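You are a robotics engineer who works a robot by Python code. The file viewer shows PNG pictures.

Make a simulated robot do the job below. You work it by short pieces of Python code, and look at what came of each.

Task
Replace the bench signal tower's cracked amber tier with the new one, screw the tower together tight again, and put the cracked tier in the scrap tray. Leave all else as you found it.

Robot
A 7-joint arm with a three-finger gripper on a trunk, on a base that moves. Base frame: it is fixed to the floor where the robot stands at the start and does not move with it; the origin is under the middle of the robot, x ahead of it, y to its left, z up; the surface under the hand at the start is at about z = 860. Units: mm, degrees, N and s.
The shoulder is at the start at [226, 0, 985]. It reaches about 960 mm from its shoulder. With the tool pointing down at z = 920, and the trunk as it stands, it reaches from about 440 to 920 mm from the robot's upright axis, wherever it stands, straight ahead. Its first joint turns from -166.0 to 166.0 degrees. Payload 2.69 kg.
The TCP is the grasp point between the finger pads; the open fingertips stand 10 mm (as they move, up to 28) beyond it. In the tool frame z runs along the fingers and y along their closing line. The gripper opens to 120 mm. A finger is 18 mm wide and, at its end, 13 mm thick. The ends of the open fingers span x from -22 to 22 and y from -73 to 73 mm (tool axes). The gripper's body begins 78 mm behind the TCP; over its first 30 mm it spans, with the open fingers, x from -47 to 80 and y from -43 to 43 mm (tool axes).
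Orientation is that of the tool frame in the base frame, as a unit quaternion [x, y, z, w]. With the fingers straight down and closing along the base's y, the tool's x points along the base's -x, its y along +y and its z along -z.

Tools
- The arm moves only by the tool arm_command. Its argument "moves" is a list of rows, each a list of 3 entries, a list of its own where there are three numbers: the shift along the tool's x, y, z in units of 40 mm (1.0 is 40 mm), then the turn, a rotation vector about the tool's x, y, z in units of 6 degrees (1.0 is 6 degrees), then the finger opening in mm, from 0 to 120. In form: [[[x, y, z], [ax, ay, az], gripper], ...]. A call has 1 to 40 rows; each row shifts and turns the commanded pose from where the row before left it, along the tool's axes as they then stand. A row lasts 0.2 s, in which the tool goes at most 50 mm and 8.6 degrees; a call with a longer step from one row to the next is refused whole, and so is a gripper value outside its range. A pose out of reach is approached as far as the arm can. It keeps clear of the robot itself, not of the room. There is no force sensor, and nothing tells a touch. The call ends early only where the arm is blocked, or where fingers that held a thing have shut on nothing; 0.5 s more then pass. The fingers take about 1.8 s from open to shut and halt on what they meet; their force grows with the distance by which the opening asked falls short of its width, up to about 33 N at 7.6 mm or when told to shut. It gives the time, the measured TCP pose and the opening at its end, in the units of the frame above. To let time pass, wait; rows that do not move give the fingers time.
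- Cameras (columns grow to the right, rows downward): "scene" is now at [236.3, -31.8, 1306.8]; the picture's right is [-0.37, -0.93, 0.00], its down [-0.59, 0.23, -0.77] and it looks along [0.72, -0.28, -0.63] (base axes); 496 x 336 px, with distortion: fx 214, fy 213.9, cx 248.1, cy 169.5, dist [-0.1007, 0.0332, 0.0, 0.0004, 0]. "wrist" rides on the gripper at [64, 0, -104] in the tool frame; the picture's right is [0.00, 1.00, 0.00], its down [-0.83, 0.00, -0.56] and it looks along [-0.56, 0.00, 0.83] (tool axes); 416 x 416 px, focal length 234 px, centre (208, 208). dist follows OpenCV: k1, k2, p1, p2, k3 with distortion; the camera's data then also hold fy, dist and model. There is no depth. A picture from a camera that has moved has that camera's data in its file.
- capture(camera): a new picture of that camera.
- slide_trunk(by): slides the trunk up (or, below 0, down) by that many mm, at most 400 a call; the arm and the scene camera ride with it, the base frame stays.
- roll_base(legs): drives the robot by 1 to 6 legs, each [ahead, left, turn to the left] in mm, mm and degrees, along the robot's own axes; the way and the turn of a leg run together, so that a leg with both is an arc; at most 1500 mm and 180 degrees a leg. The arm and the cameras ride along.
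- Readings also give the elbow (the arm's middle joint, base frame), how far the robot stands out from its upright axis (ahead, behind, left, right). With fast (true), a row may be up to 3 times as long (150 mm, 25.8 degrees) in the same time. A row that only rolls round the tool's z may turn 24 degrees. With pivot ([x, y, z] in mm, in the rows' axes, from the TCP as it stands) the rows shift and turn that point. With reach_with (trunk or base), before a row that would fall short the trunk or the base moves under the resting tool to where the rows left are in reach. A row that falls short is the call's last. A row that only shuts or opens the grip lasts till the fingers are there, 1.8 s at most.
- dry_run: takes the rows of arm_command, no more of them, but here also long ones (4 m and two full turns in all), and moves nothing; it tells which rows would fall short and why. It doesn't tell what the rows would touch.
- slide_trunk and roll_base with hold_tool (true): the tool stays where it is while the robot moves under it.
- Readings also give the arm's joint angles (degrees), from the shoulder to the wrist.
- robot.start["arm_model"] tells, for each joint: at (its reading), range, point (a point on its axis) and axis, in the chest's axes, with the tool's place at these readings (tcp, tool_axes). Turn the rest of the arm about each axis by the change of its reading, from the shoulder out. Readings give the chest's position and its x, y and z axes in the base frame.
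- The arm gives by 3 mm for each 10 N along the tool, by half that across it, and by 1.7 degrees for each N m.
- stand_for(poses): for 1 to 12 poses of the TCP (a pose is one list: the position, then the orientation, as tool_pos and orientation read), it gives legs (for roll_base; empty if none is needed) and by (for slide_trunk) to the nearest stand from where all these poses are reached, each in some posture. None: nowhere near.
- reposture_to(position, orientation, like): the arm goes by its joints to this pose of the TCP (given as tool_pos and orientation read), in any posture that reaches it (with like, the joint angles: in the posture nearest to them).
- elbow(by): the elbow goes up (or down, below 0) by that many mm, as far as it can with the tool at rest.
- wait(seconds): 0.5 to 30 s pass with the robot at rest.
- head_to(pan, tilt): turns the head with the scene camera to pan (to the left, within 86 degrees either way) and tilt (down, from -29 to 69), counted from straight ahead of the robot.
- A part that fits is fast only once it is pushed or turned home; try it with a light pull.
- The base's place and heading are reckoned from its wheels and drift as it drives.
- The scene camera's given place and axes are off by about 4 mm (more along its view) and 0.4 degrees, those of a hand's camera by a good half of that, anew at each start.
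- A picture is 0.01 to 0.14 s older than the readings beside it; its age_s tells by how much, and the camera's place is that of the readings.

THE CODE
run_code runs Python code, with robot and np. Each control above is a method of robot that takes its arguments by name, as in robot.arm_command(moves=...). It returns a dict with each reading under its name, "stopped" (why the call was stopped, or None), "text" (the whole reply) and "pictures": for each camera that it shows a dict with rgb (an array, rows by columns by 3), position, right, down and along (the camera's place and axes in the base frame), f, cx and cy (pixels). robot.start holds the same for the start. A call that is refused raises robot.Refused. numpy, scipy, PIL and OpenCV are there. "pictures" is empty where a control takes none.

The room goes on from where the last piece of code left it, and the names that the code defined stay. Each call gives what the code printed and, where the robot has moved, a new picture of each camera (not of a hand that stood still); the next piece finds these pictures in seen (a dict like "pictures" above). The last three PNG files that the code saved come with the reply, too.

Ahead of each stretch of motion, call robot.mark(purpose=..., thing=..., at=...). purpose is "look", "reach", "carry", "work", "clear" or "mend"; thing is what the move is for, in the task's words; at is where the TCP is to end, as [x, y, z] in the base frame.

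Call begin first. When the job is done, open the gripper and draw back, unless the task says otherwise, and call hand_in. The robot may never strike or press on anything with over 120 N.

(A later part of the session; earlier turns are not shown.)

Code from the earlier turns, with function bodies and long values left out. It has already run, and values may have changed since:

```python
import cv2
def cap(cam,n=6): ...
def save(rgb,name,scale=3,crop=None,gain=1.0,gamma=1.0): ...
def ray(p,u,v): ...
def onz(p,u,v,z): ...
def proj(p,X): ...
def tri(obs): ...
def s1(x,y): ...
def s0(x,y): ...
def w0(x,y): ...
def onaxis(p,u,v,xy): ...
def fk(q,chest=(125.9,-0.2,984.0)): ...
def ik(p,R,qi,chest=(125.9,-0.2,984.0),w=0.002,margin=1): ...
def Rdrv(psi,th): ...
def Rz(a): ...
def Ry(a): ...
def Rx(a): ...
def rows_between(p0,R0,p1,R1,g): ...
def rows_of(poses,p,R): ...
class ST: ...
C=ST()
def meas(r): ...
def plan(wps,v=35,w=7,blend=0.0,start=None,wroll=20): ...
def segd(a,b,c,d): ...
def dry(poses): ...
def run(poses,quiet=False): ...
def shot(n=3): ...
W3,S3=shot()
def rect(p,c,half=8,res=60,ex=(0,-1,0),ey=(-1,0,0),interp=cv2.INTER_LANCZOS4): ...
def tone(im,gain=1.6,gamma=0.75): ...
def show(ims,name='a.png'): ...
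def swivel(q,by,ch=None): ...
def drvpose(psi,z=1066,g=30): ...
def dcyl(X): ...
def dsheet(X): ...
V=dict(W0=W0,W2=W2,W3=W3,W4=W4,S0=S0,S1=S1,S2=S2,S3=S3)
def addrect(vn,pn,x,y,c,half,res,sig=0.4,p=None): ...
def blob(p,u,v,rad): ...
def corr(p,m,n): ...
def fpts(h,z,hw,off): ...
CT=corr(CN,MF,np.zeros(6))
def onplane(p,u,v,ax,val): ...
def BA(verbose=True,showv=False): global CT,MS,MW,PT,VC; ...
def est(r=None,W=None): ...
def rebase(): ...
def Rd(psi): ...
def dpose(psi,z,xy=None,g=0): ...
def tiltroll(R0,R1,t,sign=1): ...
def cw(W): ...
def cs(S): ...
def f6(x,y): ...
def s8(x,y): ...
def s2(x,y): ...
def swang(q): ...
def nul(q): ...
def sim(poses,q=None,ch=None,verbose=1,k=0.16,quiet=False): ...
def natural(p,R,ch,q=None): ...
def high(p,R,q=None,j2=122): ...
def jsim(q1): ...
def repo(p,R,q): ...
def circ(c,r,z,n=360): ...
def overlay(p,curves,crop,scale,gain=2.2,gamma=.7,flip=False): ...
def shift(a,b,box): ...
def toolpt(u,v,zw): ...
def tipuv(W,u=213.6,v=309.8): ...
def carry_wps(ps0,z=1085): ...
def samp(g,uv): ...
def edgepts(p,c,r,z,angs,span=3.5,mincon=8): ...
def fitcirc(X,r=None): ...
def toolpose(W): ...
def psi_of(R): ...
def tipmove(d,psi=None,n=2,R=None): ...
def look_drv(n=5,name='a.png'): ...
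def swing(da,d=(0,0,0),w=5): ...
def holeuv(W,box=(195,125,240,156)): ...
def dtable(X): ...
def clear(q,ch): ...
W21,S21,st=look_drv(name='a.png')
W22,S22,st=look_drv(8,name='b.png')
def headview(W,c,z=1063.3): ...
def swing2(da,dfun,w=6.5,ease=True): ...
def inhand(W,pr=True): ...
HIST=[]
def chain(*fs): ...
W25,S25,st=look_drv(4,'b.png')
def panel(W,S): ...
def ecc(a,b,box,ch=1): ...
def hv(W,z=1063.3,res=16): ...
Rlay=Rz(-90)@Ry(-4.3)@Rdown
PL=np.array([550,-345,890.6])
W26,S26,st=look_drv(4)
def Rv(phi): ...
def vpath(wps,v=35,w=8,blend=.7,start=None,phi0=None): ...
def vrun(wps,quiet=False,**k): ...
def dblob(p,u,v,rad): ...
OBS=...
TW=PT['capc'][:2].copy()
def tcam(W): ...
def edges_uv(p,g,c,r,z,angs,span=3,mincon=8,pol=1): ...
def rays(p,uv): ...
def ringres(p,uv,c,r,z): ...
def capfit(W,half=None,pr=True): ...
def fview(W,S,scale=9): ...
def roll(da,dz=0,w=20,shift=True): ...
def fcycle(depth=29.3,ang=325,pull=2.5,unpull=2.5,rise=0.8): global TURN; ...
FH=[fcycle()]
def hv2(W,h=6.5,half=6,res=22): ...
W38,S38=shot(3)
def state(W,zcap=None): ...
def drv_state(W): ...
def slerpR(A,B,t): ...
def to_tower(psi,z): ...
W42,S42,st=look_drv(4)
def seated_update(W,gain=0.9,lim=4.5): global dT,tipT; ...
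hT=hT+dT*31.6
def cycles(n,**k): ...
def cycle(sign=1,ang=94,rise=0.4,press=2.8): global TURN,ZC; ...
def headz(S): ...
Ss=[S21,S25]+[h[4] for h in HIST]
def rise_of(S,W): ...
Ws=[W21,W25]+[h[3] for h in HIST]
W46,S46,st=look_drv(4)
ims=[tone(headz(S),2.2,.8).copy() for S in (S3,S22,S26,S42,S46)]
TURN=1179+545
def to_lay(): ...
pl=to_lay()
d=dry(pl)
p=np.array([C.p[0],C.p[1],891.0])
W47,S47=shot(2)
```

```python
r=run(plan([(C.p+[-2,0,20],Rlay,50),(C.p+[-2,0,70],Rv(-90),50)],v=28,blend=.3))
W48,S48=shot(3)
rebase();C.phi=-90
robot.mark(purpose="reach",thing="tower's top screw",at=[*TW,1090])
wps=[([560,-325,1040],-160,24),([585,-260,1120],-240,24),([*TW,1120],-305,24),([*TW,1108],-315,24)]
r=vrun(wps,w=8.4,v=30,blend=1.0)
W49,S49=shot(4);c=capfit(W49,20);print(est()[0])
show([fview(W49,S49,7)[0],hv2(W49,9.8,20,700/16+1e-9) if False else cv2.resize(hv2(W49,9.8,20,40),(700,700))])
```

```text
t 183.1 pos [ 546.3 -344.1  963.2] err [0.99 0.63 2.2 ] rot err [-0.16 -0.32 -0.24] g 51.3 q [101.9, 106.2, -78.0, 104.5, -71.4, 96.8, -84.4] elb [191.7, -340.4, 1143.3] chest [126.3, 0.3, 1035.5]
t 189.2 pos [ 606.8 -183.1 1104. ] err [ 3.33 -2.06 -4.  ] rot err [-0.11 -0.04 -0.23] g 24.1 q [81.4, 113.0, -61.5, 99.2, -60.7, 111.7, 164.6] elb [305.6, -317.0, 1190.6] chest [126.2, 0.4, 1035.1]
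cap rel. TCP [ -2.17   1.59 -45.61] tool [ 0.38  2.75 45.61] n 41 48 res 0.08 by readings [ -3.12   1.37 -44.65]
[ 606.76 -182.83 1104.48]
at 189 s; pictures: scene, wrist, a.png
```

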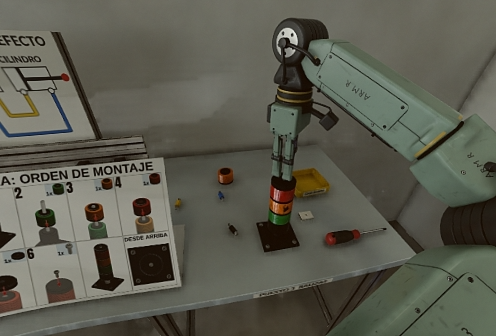

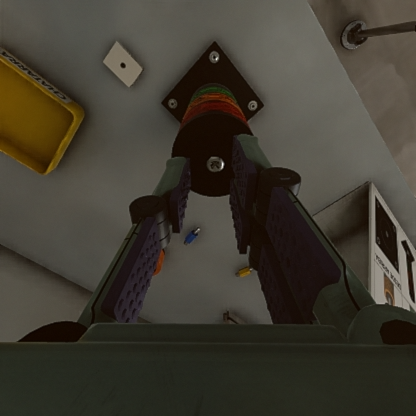

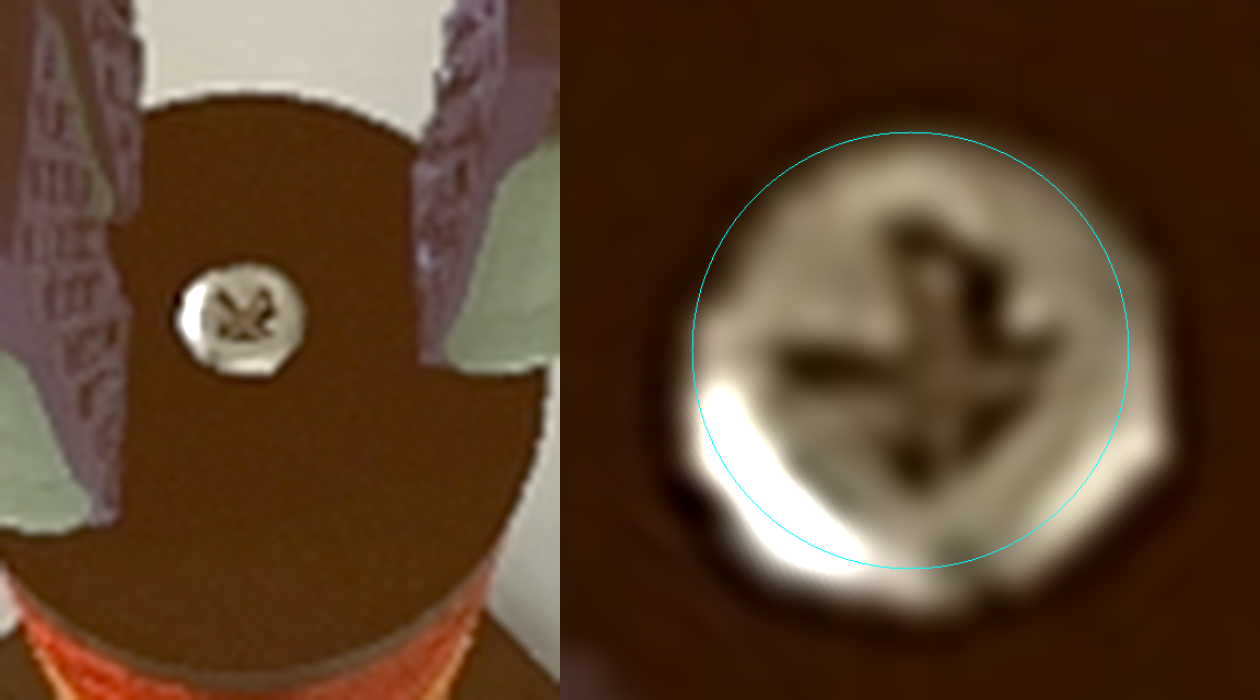

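```python
rebase();C.phi=-315;SC=np.array([0,1.25,0.])
d=c-C.R@(SC+[-0.2,0,31.5])
r=vrun([(C.p+d,-315,17)],v=8)
Wa,Sa=shot(3);c=capfit(Wa,12)
d=c-C.R@(SC+[-0.2,0,30.8]);assert np.linalg.norm(d)<3.5
r=run([(C.p+d,C.R,17),(C.p+d,C.R,0)])
Wb,Sb=shot(3);capfit(Wb,6);assert 6.5<C.r['grip_width']<9
robot.mark(purpose="work",thing="tower's top screw (spin out)",at=[*TW,1095])
run(chain(lambda:roll(325,0.8,w=21),lambda:[(C.p+[0,0,3],C.R,0)]));C.phi+=325;TURN+=325
Wc,Sc=shot(3);c=capfit(Wc,6);print('TURN',TURN)
show([fview(W,Sc,6)[0] for W in (Wa,Wb,Wc)]);FH.append((Wa,Wb,Wc,c))
```

```text
t 190.1 pos [ 603.1 -182.7 1090. ] err [-2.2  -0.49 -0.37] rot err [-0.11 -0.04 -0.23] g 17.1 q [83.0, 113.1, -63.1, 101.7, -60.4, 109.1, 164.6] elb [296.8, -321.2, 1191.1] chest [126.4, 0.3, 1035.6]
cap rel. TCP [  0.29   0.87 -30.57] tool [-0.85  0.52 30.57] n 25 49 res 0.07 by readings [ -0.11  -0.07 -29.63]
t 191.0 pos [ 605.1 -179.9 1091.4] err [-1.23  2.47  0.8 ] rot err [ 0.    0.   -0.23] g 10.1 q [82.7, 113.2, -63.3, 101.5, -60.3, 109.1, 164.6] elb [299.9, -315.0, 1193.4] chest [126.2, 0.4, 1035.6]
cap rel. TCP [ -1.15  -0.32 -30.3 ] tool [ 1.03  0.59 30.3 ] n 13 48 res 0.10 by readings [ -1.31  -1.27 -30.57]
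Traceback (most recent call last):
  File "code88", line 8, in <module>
    Wb,Sb=shot(3);capfit(Wb,6);assert 6.5<C.r['grip_width']<9
                                      ^^^^^^^^^^^^^^^^^^^^^^^
AssertionError
at 191 s; pictures: scene, wrist
```

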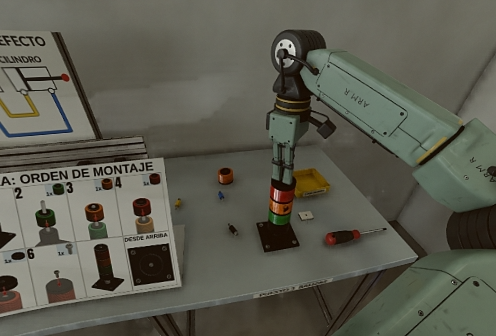

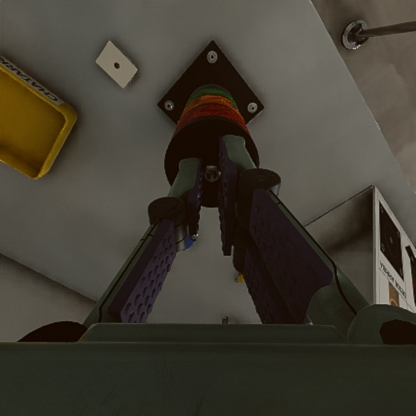

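```python
r=robot.wait(seconds=0.5);C.r=r;print(r['grip_width'])
Wb2,Sb2=shot(3);capfit(Wb2,6)
show([fview(W,Sb,6)[0] for W in (Wa,Wb,Wb2)])
```

```text
9.6
cap rel. TCP [ -1.18  -0.29 -30.27] tool [ 1.03  0.63 30.27] n 13 48 res 0.10 by readings [ -1.22  -1.28 -30.58]
at 192 s; pictures: scene, wrist, a.png
```

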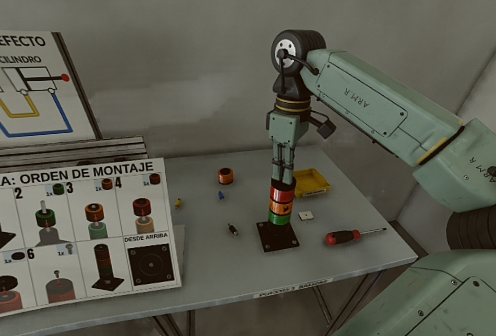

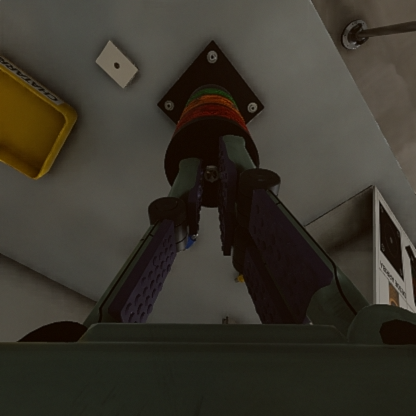

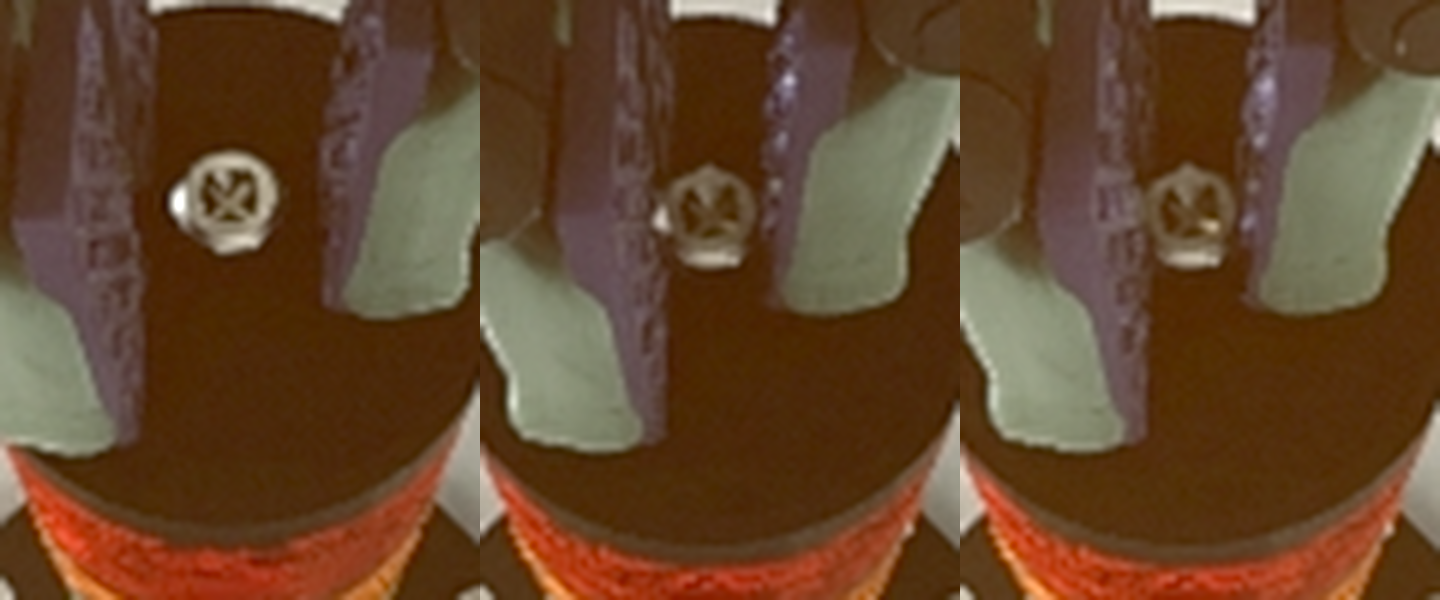

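```python
robot.mark(purpose="work",thing="tower's top screw (spin out)",at=[*TW,1095])
run(chain(lambda:[(C.p+C.R@[1.0,-0.3,0],C.R,0)],lambda:roll(325,0.8,w=21),lambda:[(C.p+[0,0,3],C.R,0)]));C.phi+=325;TURN+=325
Wc,Sc=shot(3);c=capfit(Wc,6);print('TURN',TURN)
show([fview(W,Sc,6)[0] for W in (Wa,Wb2,Wc)]);FH.append((Wa,Wb2,Wc,c))
```

```text
t 195.8 pos [ 601.8 -182.7 1095. ] err [-3.37  0.93  0.6 ] rot err [ 0.23  0.02 -0.13] g 8.5 q [80.5, 108.9, -59.6, 101.0, -63.2, 114.0, -158.4] elb [310.5, -327.0, 1169.7] chest [126.3, 0.3, 1035.1]
cap rel. TCP [  0.06   1.62 -34.62] tool [-0.36  1.47 34.63] n 13 49 res 0.06 by readings [  1.48   1.43 -35.46]
TURN 2049
at 196 s; pictures: scene, wrist, a.png
```

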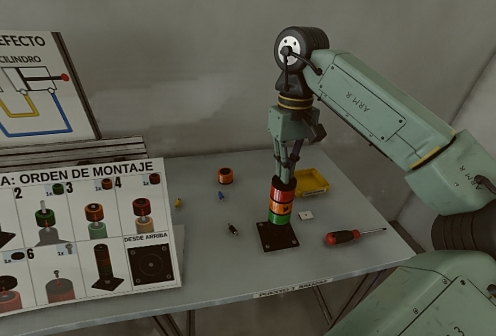

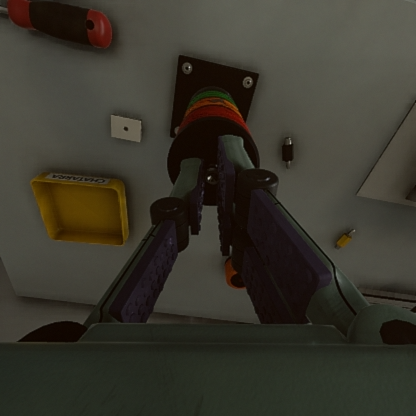

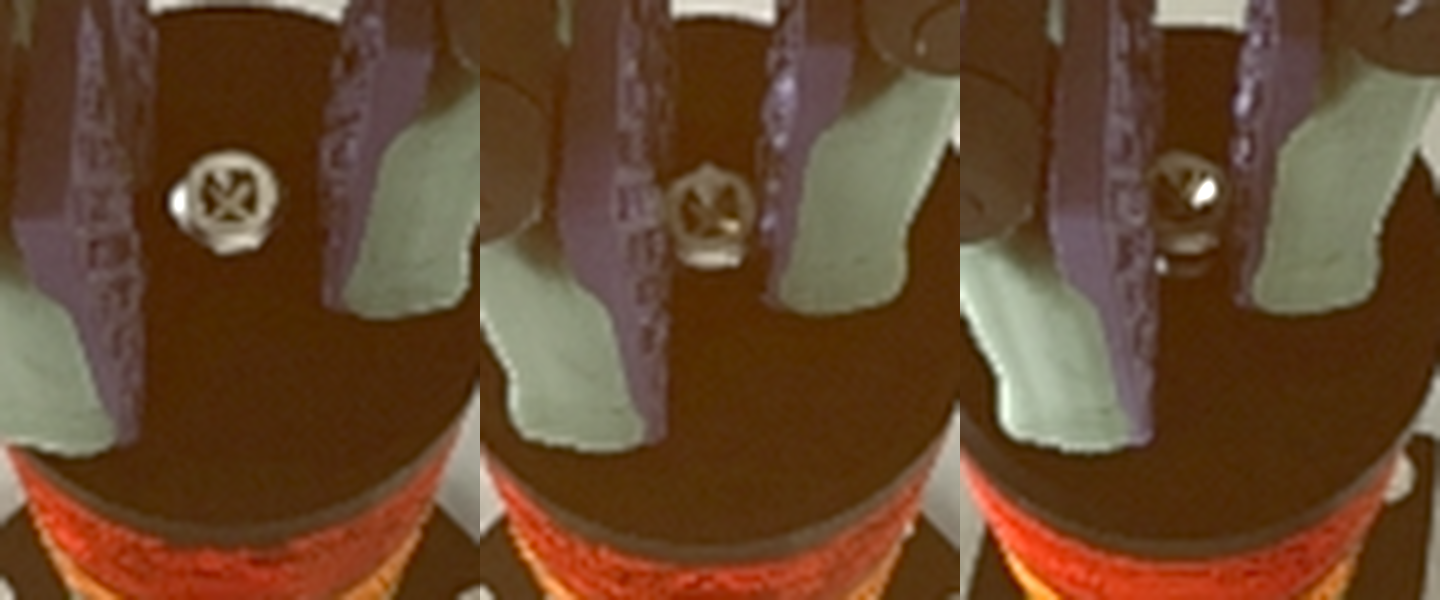

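```python
HOLD=PT['holder'].copy()
robot.mark(purpose="carry",thing="tower's top screw",at=[HOLD[0],HOLD[1],898])
r=run([(C.p+[0,0,4],C.R,0),(C.p+[0,0,11],C.R,0),(C.p+[0,0,22],C.R,0),(C.p+[0,0,30],C.R,0)])
W50,S50=shot(5);c=capfit(W50,6)
show([overlay(W50,[],(185,135,235,200),12,2.5,flip=True),overlay(S50,[],(262,145,312,195),15.6,1.4)])
```

```text
t 196.9 pos [ 602.5 -183.2 1125.9] err [-2.67  0.43  1.5 ] rot err [ 0.34  0.03 -0.13] g 8.5 q [80.0, 112.7, -58.8, 96.8, -60.6, 115.4, -159.8] elb [311.2, -313.3, 1189.9] chest [126.5, 0.2, 1035.2]
cap rel. TCP [ -0.39   0.5  -65.01] tool [ 0.33  0.2  65.02] n 13 48 res 0.10 by readings [  0.5    1.08 -66.13]
at 197 s; pictures: scene, wrist, a.png
```

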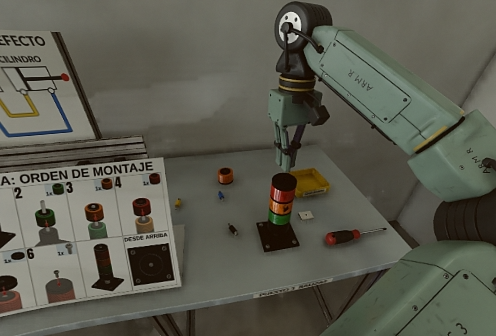

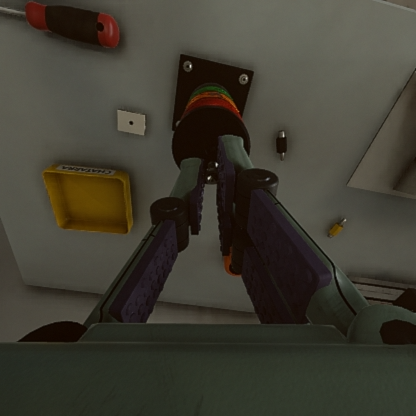

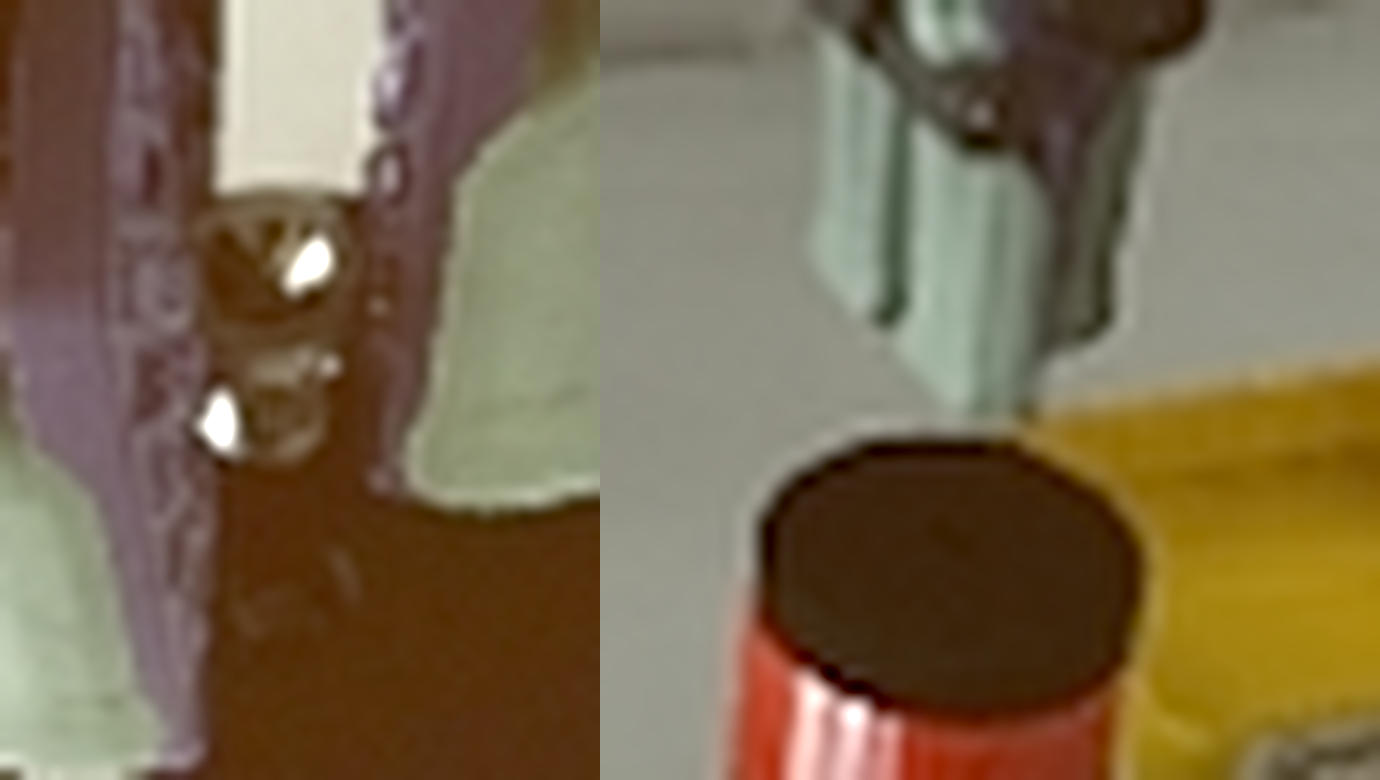

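```python
print('head',onplane(CT,212.1,178.2,0,0),'tip edge',onplane(CT,212.0,161.5,0,2.3))
V['W38']=W38;V['W50']=W50
OBS+=[('W38','holder',*dblob(W38,381,62,11),.4),('W50','holder',*dblob(W50,131,123,5),.3)]
BA(False);HOLD=PT['holder'].copy();print(HOLD)
rebase();C.phi=10
ps=vpath([([640,-275,1115],2,0),([HOLD[0],HOLD[1]-4,1040],0,0),([*HOLD[:2],925],0,0)],v=30)
sim(ps,verbose=0);r=run(ps);C.phi=0
W51,S51=shot(5);print(est()[0])
show([overlay(W51,[],(185,130,235,200),11,2.2,flip=True),tone(rect(VC['W38'],HOLD,(25,25),770/50),2,.8)])
```

```text
head [ 0.    0.67 18.74] tip edge [ 2.3   0.74 37.62]
[ 650.81 -291.58  868.08]
10 [ 651. -292.  925.] [  82.   93.  -74.   97.  -85.  105. -164.] e0.0 elb [ 308. -351. 1062.] tow 39 sheet 97
   min clear [39.35 97.4 ] max err 0.0
t 199.4 pos [ 652.1 -292.6  922.8] err [ 1.29 -1.02 -2.2 ] rot err [-0.57  0.    0.  ] g 8.5 q [83.8, 100.1, -81.1, 97.0, -79.3, 97.4, -165.3] elb [298.8, -348.4, 1102.3] chest [126.5, 0.3, 1035.6]
[ 652.3  -292.84  922.26]
at 199 s; pictures: scene, wrist, a.png
```

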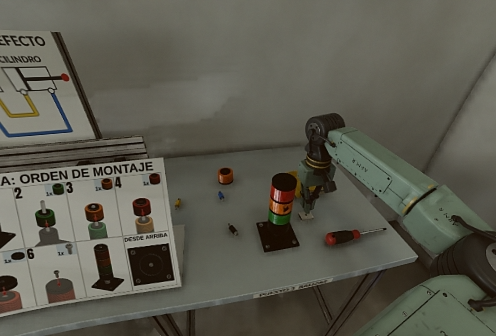

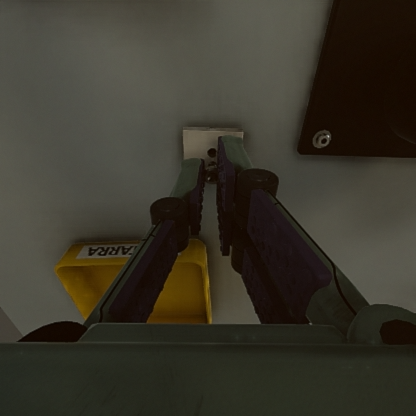

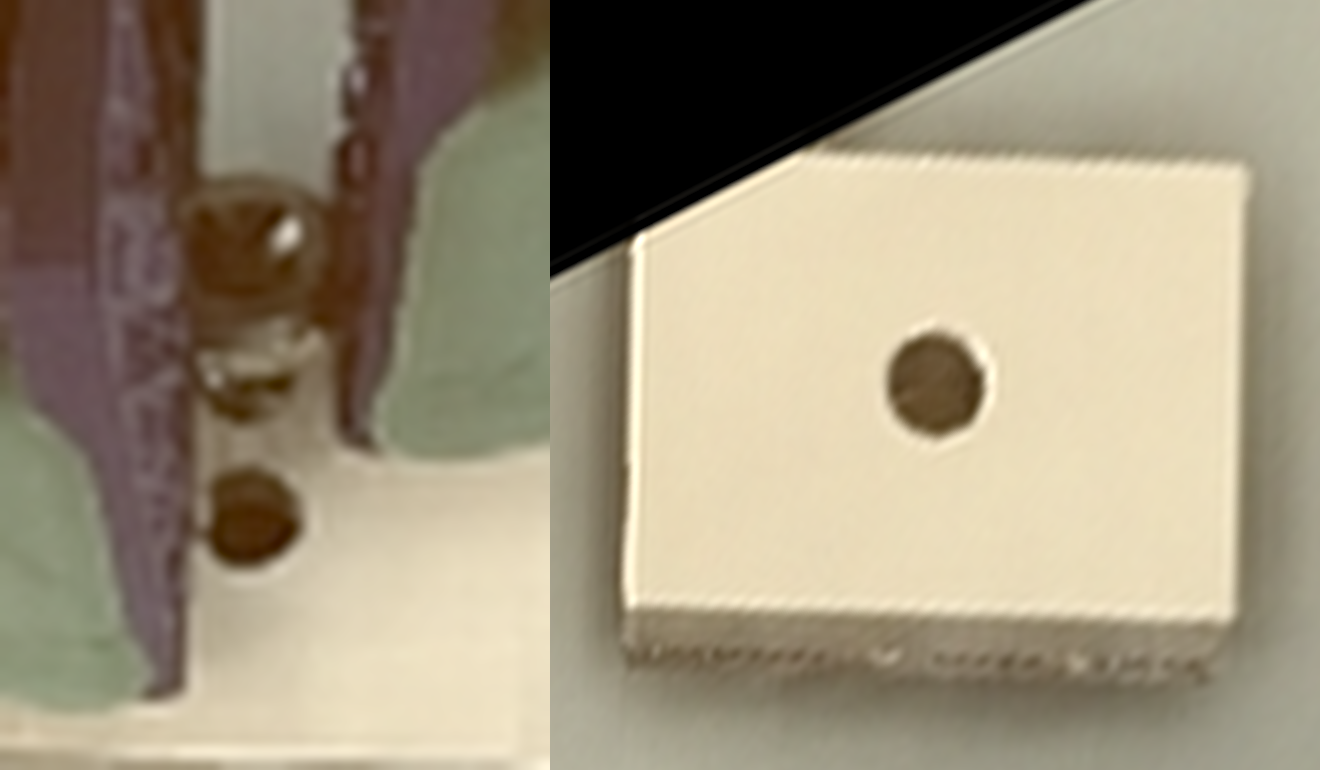

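```python
STIP=np.array([0.1,1.0,37.6])
def holdfit(W,pr=True):
    """holder's hole in the level TCP frame, from its near top edge corners"""
    p,R=tcam(W);tp=(toolpose(W)[0]+W['meas'][0])/2;c=HOLD-tp
    return p,R,c
p,R,c0=holdfit(W51)
u,v=dblob(W51,235-251/11,200-519/11,6);hc=onz(p,u,v,c0[2]);print(c0,hc,R.T@hc)
HREF=(W51,hc)
rebase()
d=hc-C.R@(STIP+[0,0,2.5])
r=vrun([(C.p+d,0,0)],v=7)
W52,S52=shot(5);print(est()[0])
def hpanel(W,z=None):
    p,R,c=holdfit(W)
    return overlay(dict(CT,rgb=W['rgb']),[circ(STIP,3.3,-c[2],24)],(175,120,250,195),10,2.2,flip=True)
show([hpanel(W51),hpanel(W52)])
```

```text
[ -1.59   1.08 -54.25] [ -1.39   1.19 -54.25] [ 1.59  1.53 54.23]
t 200.5 pos [ 648.4 -293.8  908.7] err [-2.53 -1.47  0.58] rot err [0.23 0.23 0.  ] g 8.5 q [84.3, 99.0, -82.0, 97.5, -79.7, 96.8, -165.5] elb [296.0, -353.2, 1094.8] chest [126.5, 0.3, 1035.5]
[ 648.41 -293.14  909.15]
at 201 s; pictures: scene, wrist, a.png
```

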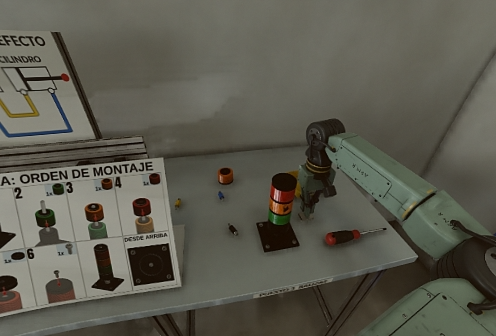

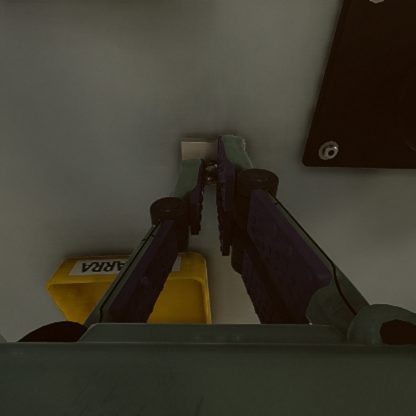

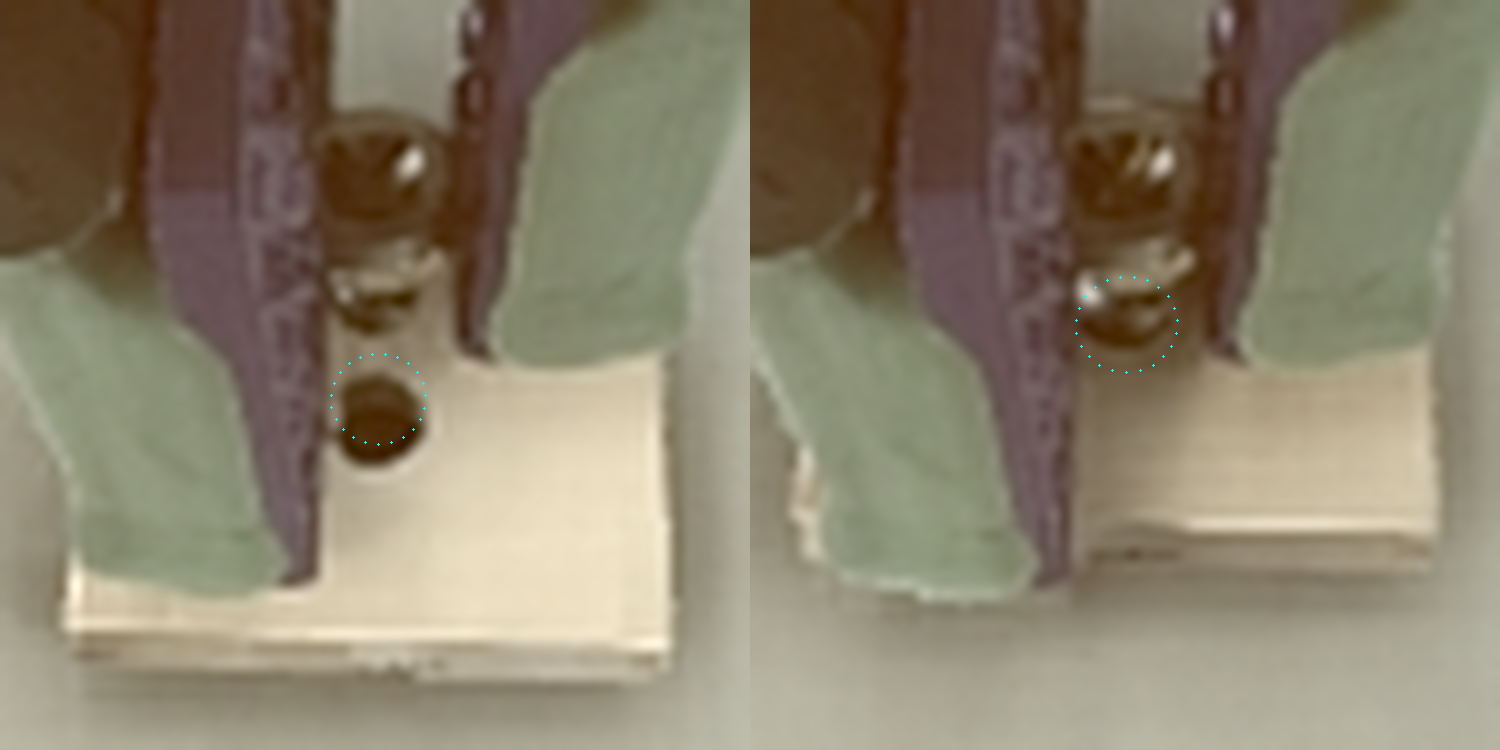

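```python
r=run([(C.p+[1.5,0.35,-1.5],C.R,0)]*2)
W53,S53=shot(5);print(est()[0])
show([hpanel(W52),hpanel(W53)])
```

```text
t 201.0 pos [ 650.5 -293.5  907. ] err [-1.93 -1.52  0.38] rot err [0.11 0.23 0.  ] g 8.5 q [84.0, 99.0, -82.2, 97.5, -79.8, 96.7, -165.4] elb [297.1, -349.7, 1098.0] chest [126.6, 0.3, 1035.5]
[ 651.33 -292.82  907.57]
at 201 s; pictures: scene, wrist, a.png
```

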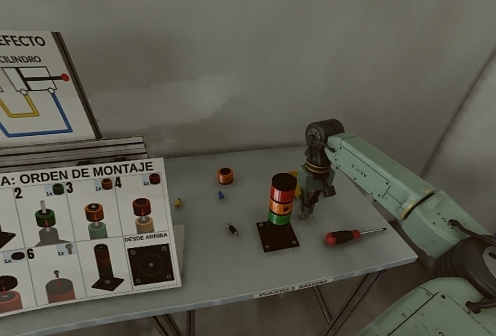

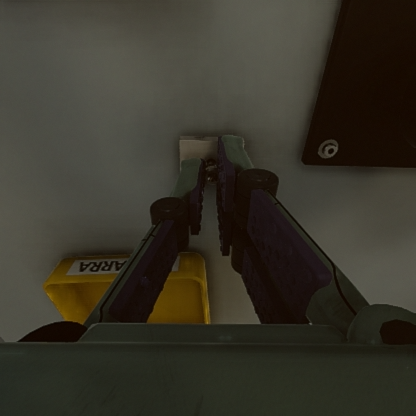

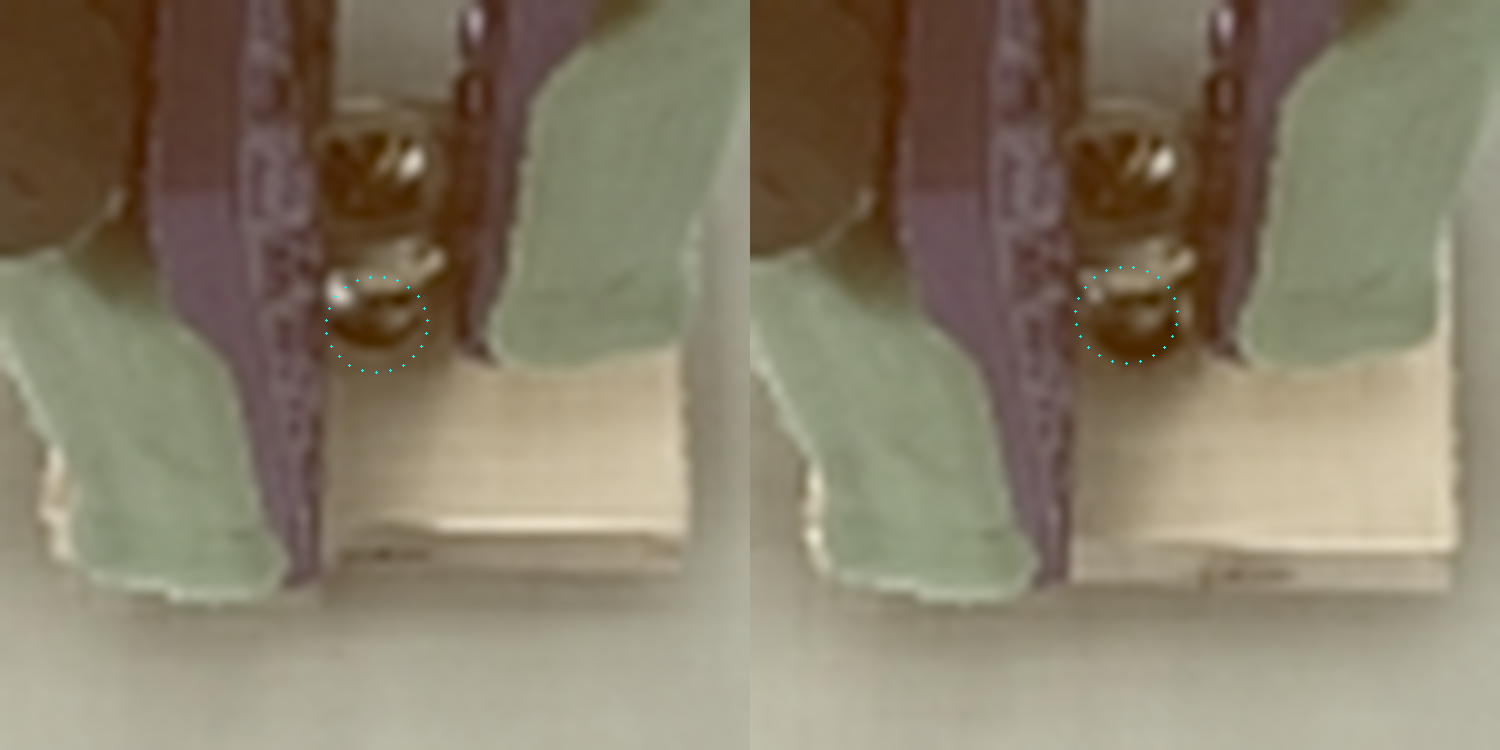

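```python
r=run([(C.p+[0,0,-2],C.R,0),(C.p+[-0.1,0,-4.5],C.R,0)])
W54,S54=shot(5);print(est()[0])
show([hpanel(W53),hpanel(W54)])
```

```text
t 201.7 pos [ 650.1 -291.8  903.4] err [-2.23  0.18  1.28] rot err [0.11 0.23 0.  ] g 8.5 q [84.1, 98.6, -82.5, 97.7, -80.2, 96.4, -165.3] elb [296.1, -348.7, 1093.4] chest [126.5, 0.3, 1035.5]
[ 649.96 -291.92  902.5 ]
at 202 s; pictures: scene, wrist, a.png
```

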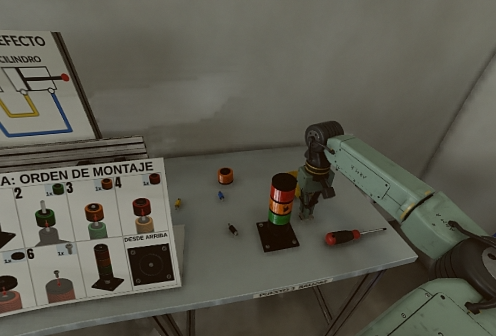

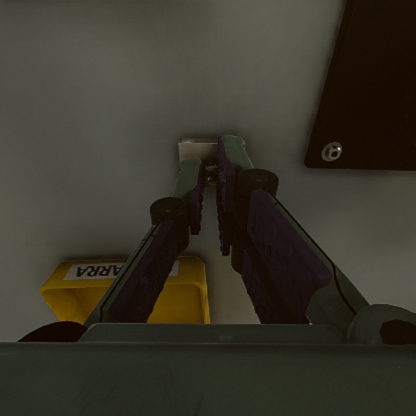

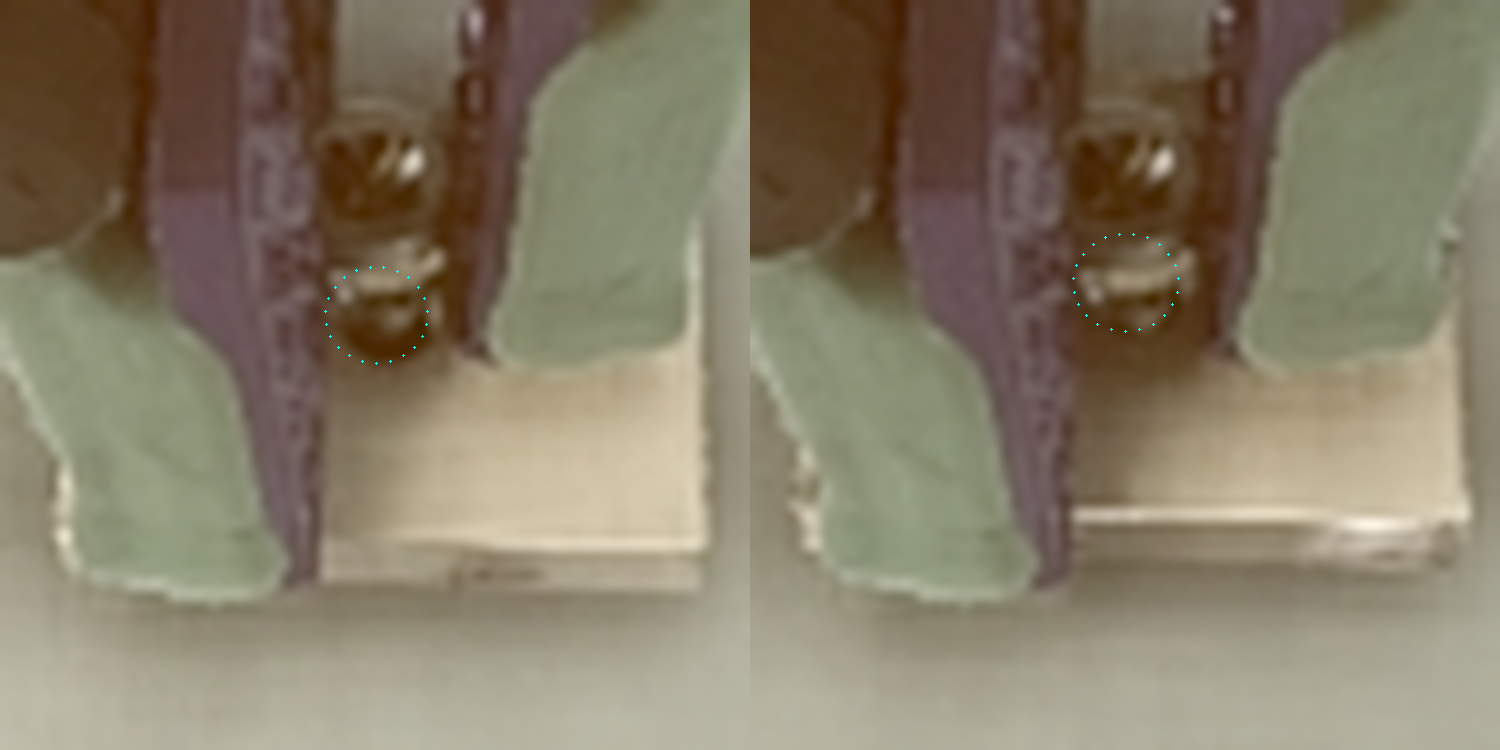

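```python
r=run([(C.p+[0,0,-2],C.R,0),(C.p+[0,0,-4.0],C.R,0)])
W55,S55=shot(4);print(est()[0]);SCREWPOSE=est()
assert est()[0][2]<901
r=run([(C.p,C.R,18)])
W56,S56=shot(4);print(est()[0])
show([hpanel(W55),hpanel(W56)])
```

```text
t 202.4 pos [ 649.2 -291.9  900.1] err [-3.13  0.08  1.98] rot err [0.11 0.23 0.  ] g 8.5 q [84.2, 98.4, -82.7, 98.0, -80.5, 96.2, -165.2] elb [294.7, -349.2, 1090.2] chest [126.5, 0.3, 1035.6]
[ 649.55 -291.73  899.88]
t 202.9 pos [ 650.8 -291.5  899.4] err [-1.53  0.48  1.28] rot err [ 0.23  0.34 -0.46] g 18.4 q [84.2, 98.3, -82.9, 98.0, -80.5, 96.1, -164.7] elb [294.7, -349.2, 1090.2] chest [126.5, 0.3, 1035.5]
[ 649.92 -291.91  898.13]
at 203 s; pictures: scene, wrist, a.png
```

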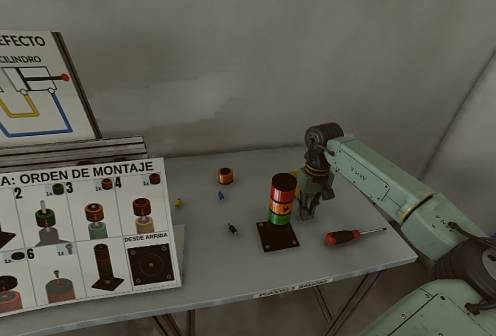

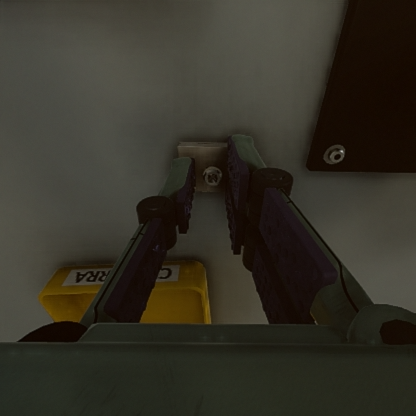

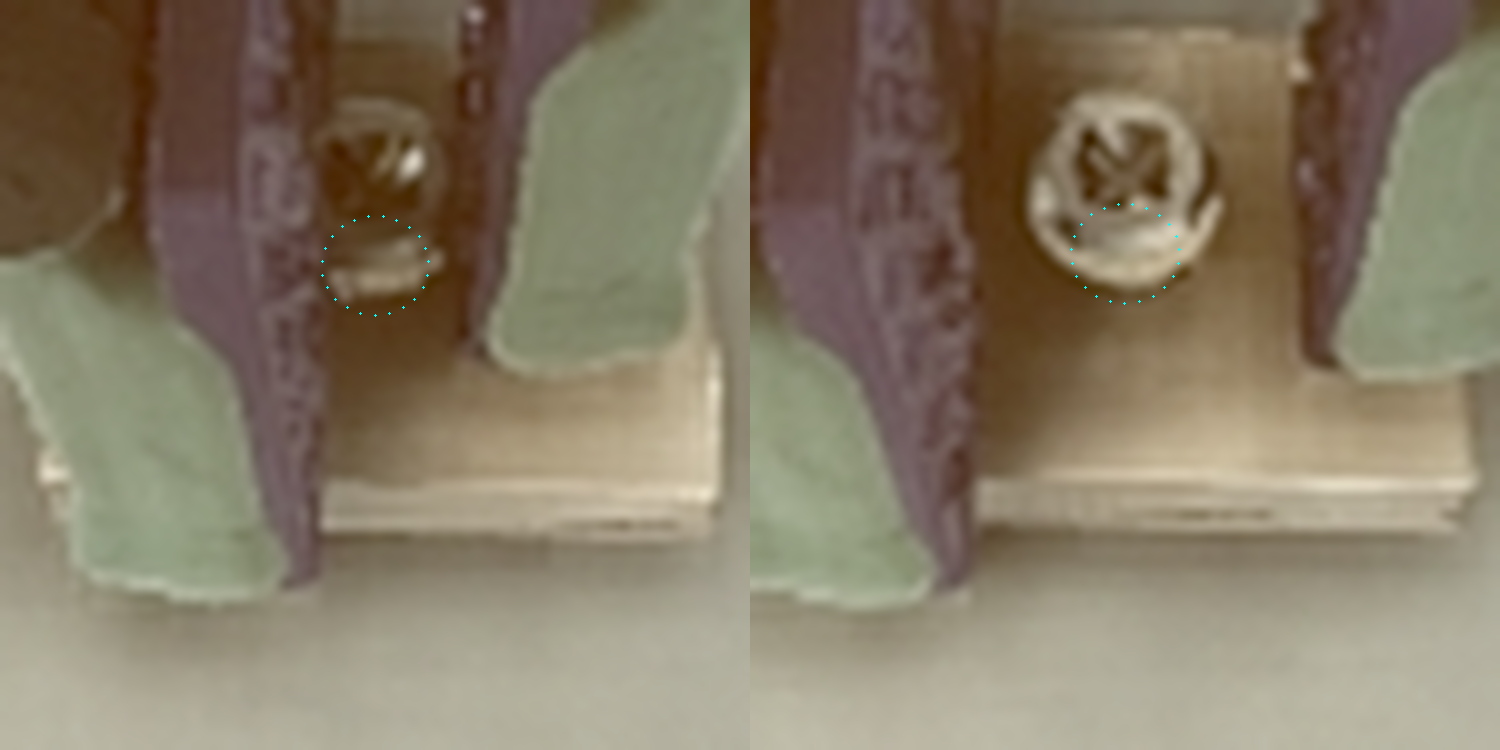

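```python
robot.mark(purpose="reach",thing="red tier with the cap",at=[*TW,1048])
rebase();C.phi=0
ps=vpath([(C.p+[0,0,40],0,18),([650,-292,1040],-15,24),([635,-262,1118],-30,78),([*TW,1120],-43,78),([*TW,1098],-45,78)],v=32,blend=.6)
sim(ps,verbose=0);r=run(ps);C.phi=-45
W57,S57=shot(4);c=capfit(W57,50);print(est()[0])
p,R=tcam(W57)
show(overlay(p,[circ(c,29,c[2],90)]+[circ(c,29,c[2]-z,90)[int(90*(135-60)/360):int(90*(135+60)/360)] for z in (7.5,47.5,87.5,127.5)],(130,30,290,215),5,2.2,flip=True))
```

```text
11 [ 603. -181. 1098.] [  80.  108.  -59.  101.  -64.  115. -103.] e0.0 elb [ 316. -325. 1167.] tow 65 sheet 214
   min clear [39.3 85.8] max err 0.0
t 205.8 pos [ 602.8 -182.  1099.8] err [-0.67 -0.96  1.8 ] rot err [-0.04 -0.11 -0.03] g 78.3 q [82.3, 112.6, -61.6, 100.7, -60.6, 111.0, -105.3] elb [300.2, -317.5, 1187.1] chest [126.5, 0.6, 1036.1]
cap rel. TCP [  0.19   0.49 -39.74] tool [ 0.24  0.4  39.74] n 101 48 res 0.07 by readings [  0.44  -0.22 -39.63]
[ 602.84 -181.52 1099.89]
at 206 s; pictures: scene, wrist, a.png
```

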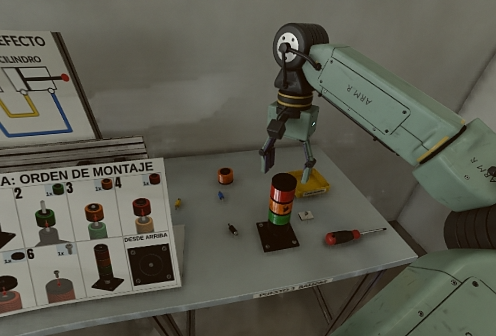

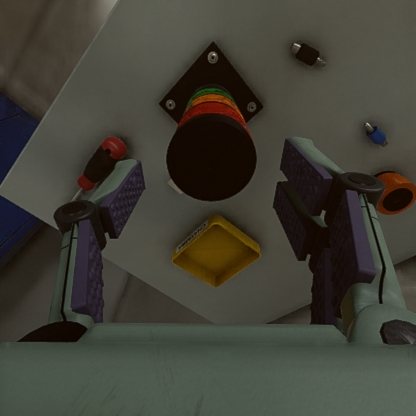

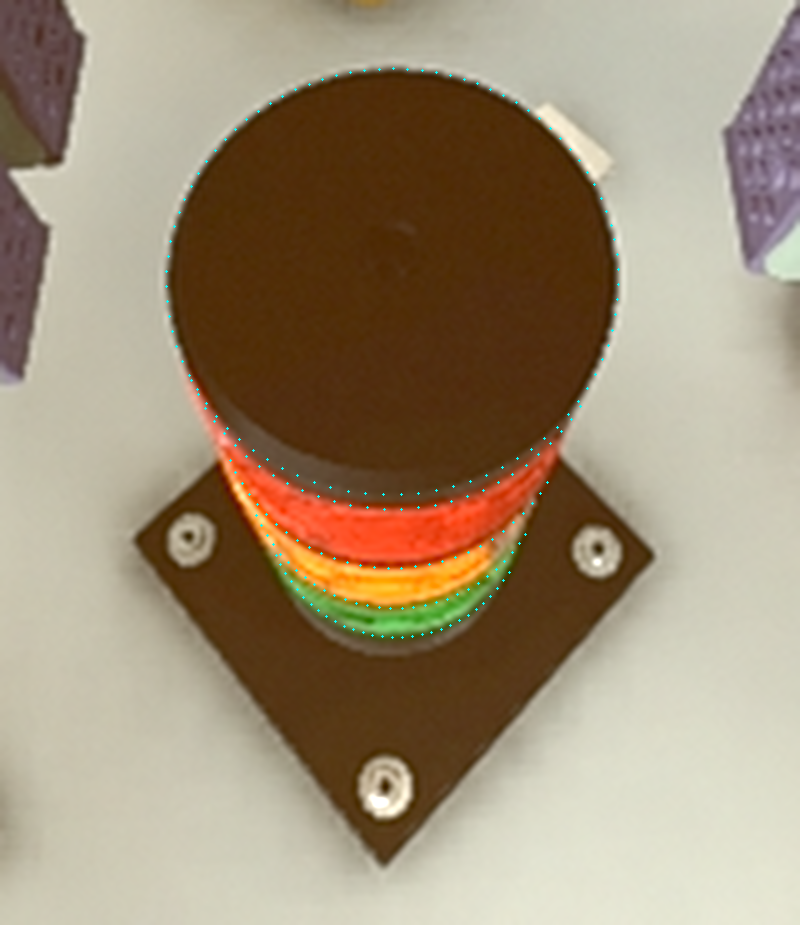

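```python
rebase()
r=vrun([(C.p+[c[0]-0.3,c[1]-0.3,-51],-45,70)],v=22)
W58,S58=shot(3);c=capfit(W58,40);print(est()[0])
assert np.linalg.norm(c[:2])<4
tg=C.p+[c[0]-0.3,c[1]-0.3,0]
r=run([(tg,C.R,66),(tg,C.R,0)])
W59,S59=shot(3);c=capfit(W59,40);REDPOSE=est();print(REDPOSE[0])
PR=np.array([645,-400.])
robot.mark(purpose="carry",thing="red tier with the cap",at=[*PR,896])
r=run([(C.p+[0,0,3],C.R,0),(C.p+[0,0,8],C.R,0)])
W60,S60=shot(3);print(est()[0])
def tview(W,S): return [overlay(W,[],(110,30,310,330),3,2.2,flip=True),overlay(S,[],(250,150,320,250),9,1.4)]
show(tview(W60,S60))
```

```text
t 207.0 pos [ 604.2 -182.8 1048. ] err [ 1.47 -1.47 -0.89] rot err [ 0.11 -0.04  0.08] g 70.4 q [83.5, 108.2, -64.9, 106.6, -64.3, 107.1, -103.9] elb [295.8, -330.7, 1163.1] chest [126.6, 0.6, 1036.1]
cap rel. TCP [-1.05  1.48 12.29] tool [  1.78   0.32 -12.29] n 81 47 res 0.05 by readings [-0.49  1.6  12.05]
[ 604.02 -182.72 1048.11]
t 208.1 pos [ 602.5 -180.4 1047.5] err [ 1.12 -0.25 -1.39] rot err [ 0.06 -0.15  0.08] g 56.9 q [83.6, 108.3, -64.7, 107.1, -64.1, 107.1, -103.5] elb [293.9, -332.2, 1164.7] chest [126.6, 0.6, 1036.1]
cap rel. TCP [ 0.78 -0.69 12.18] tool [ -1.05   0.07 -12.18] n 81 49 res 0.07 by readings [ 0.78 -0.68 11.17]
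[ 602.57 -180.41 1048.33]
t 208.9 pos [ 601.  -179.8 1056.8] err [-0.38  0.35 -0.09] rot err [ 0.06 -0.15  0.08] g 56.9 q [83.3, 108.9, -64.1, 106.2, -63.5, 107.7, -103.6] elb [296.9, -329.0, 1166.6] chest [126.6, 0.6, 1036.0]
[ 601.8  -179.29 1056.6 ]
at 209 s; pictures: scene, wrist, a.png
```

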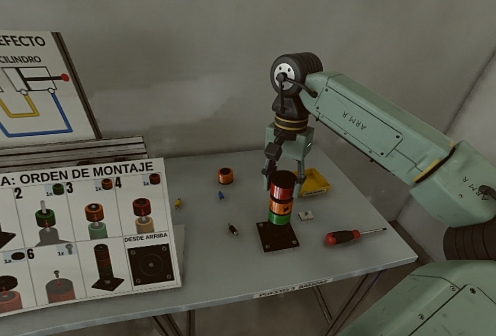

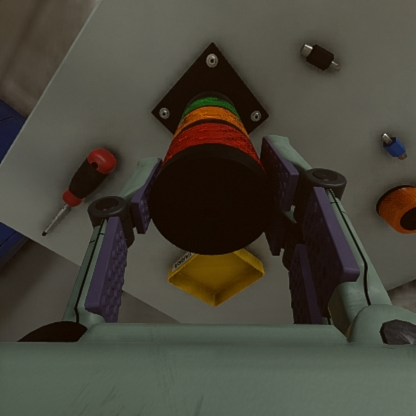

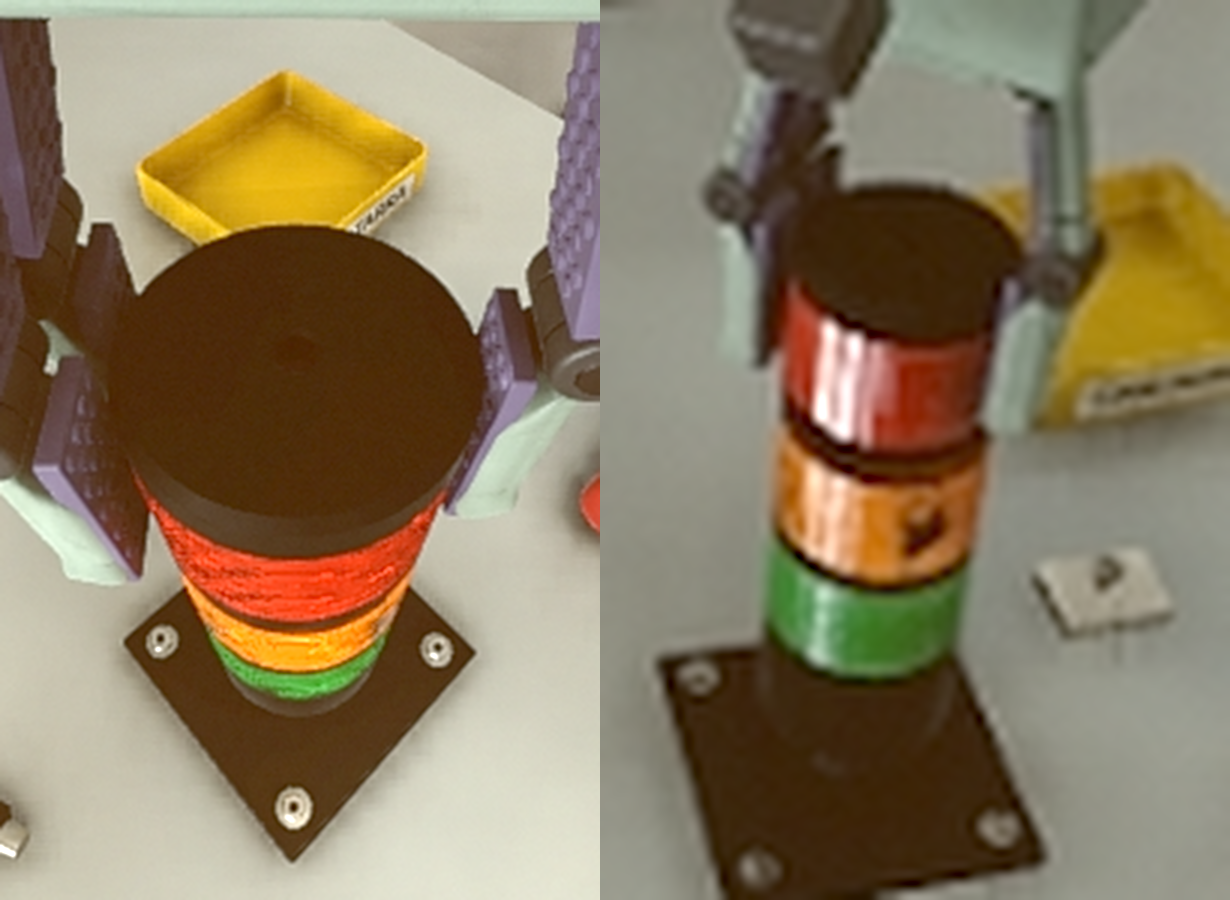

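```python
r=vrun([(C.p+[0.7,-0.5,52],-45,0)],v=14)
W61,S61=shot(4);print(est()[0])
show(tview(W61,S61))
```

```text
t 210.3 pos [ 601.4 -180.2 1108.7] err [-0.68  0.45 -0.19] rot err [ 0.11 -0.04  0.08] g 56.9 q [81.6, 112.8, -60.6, 99.8, -60.3, 112.2, -104.9] elb [303.8, -317.8, 1191.8] chest [126.6, 0.6, 1036.0]
[ 601.71 -179.68 1108.33]
at 210 s; pictures: scene, wrist, a.png
```

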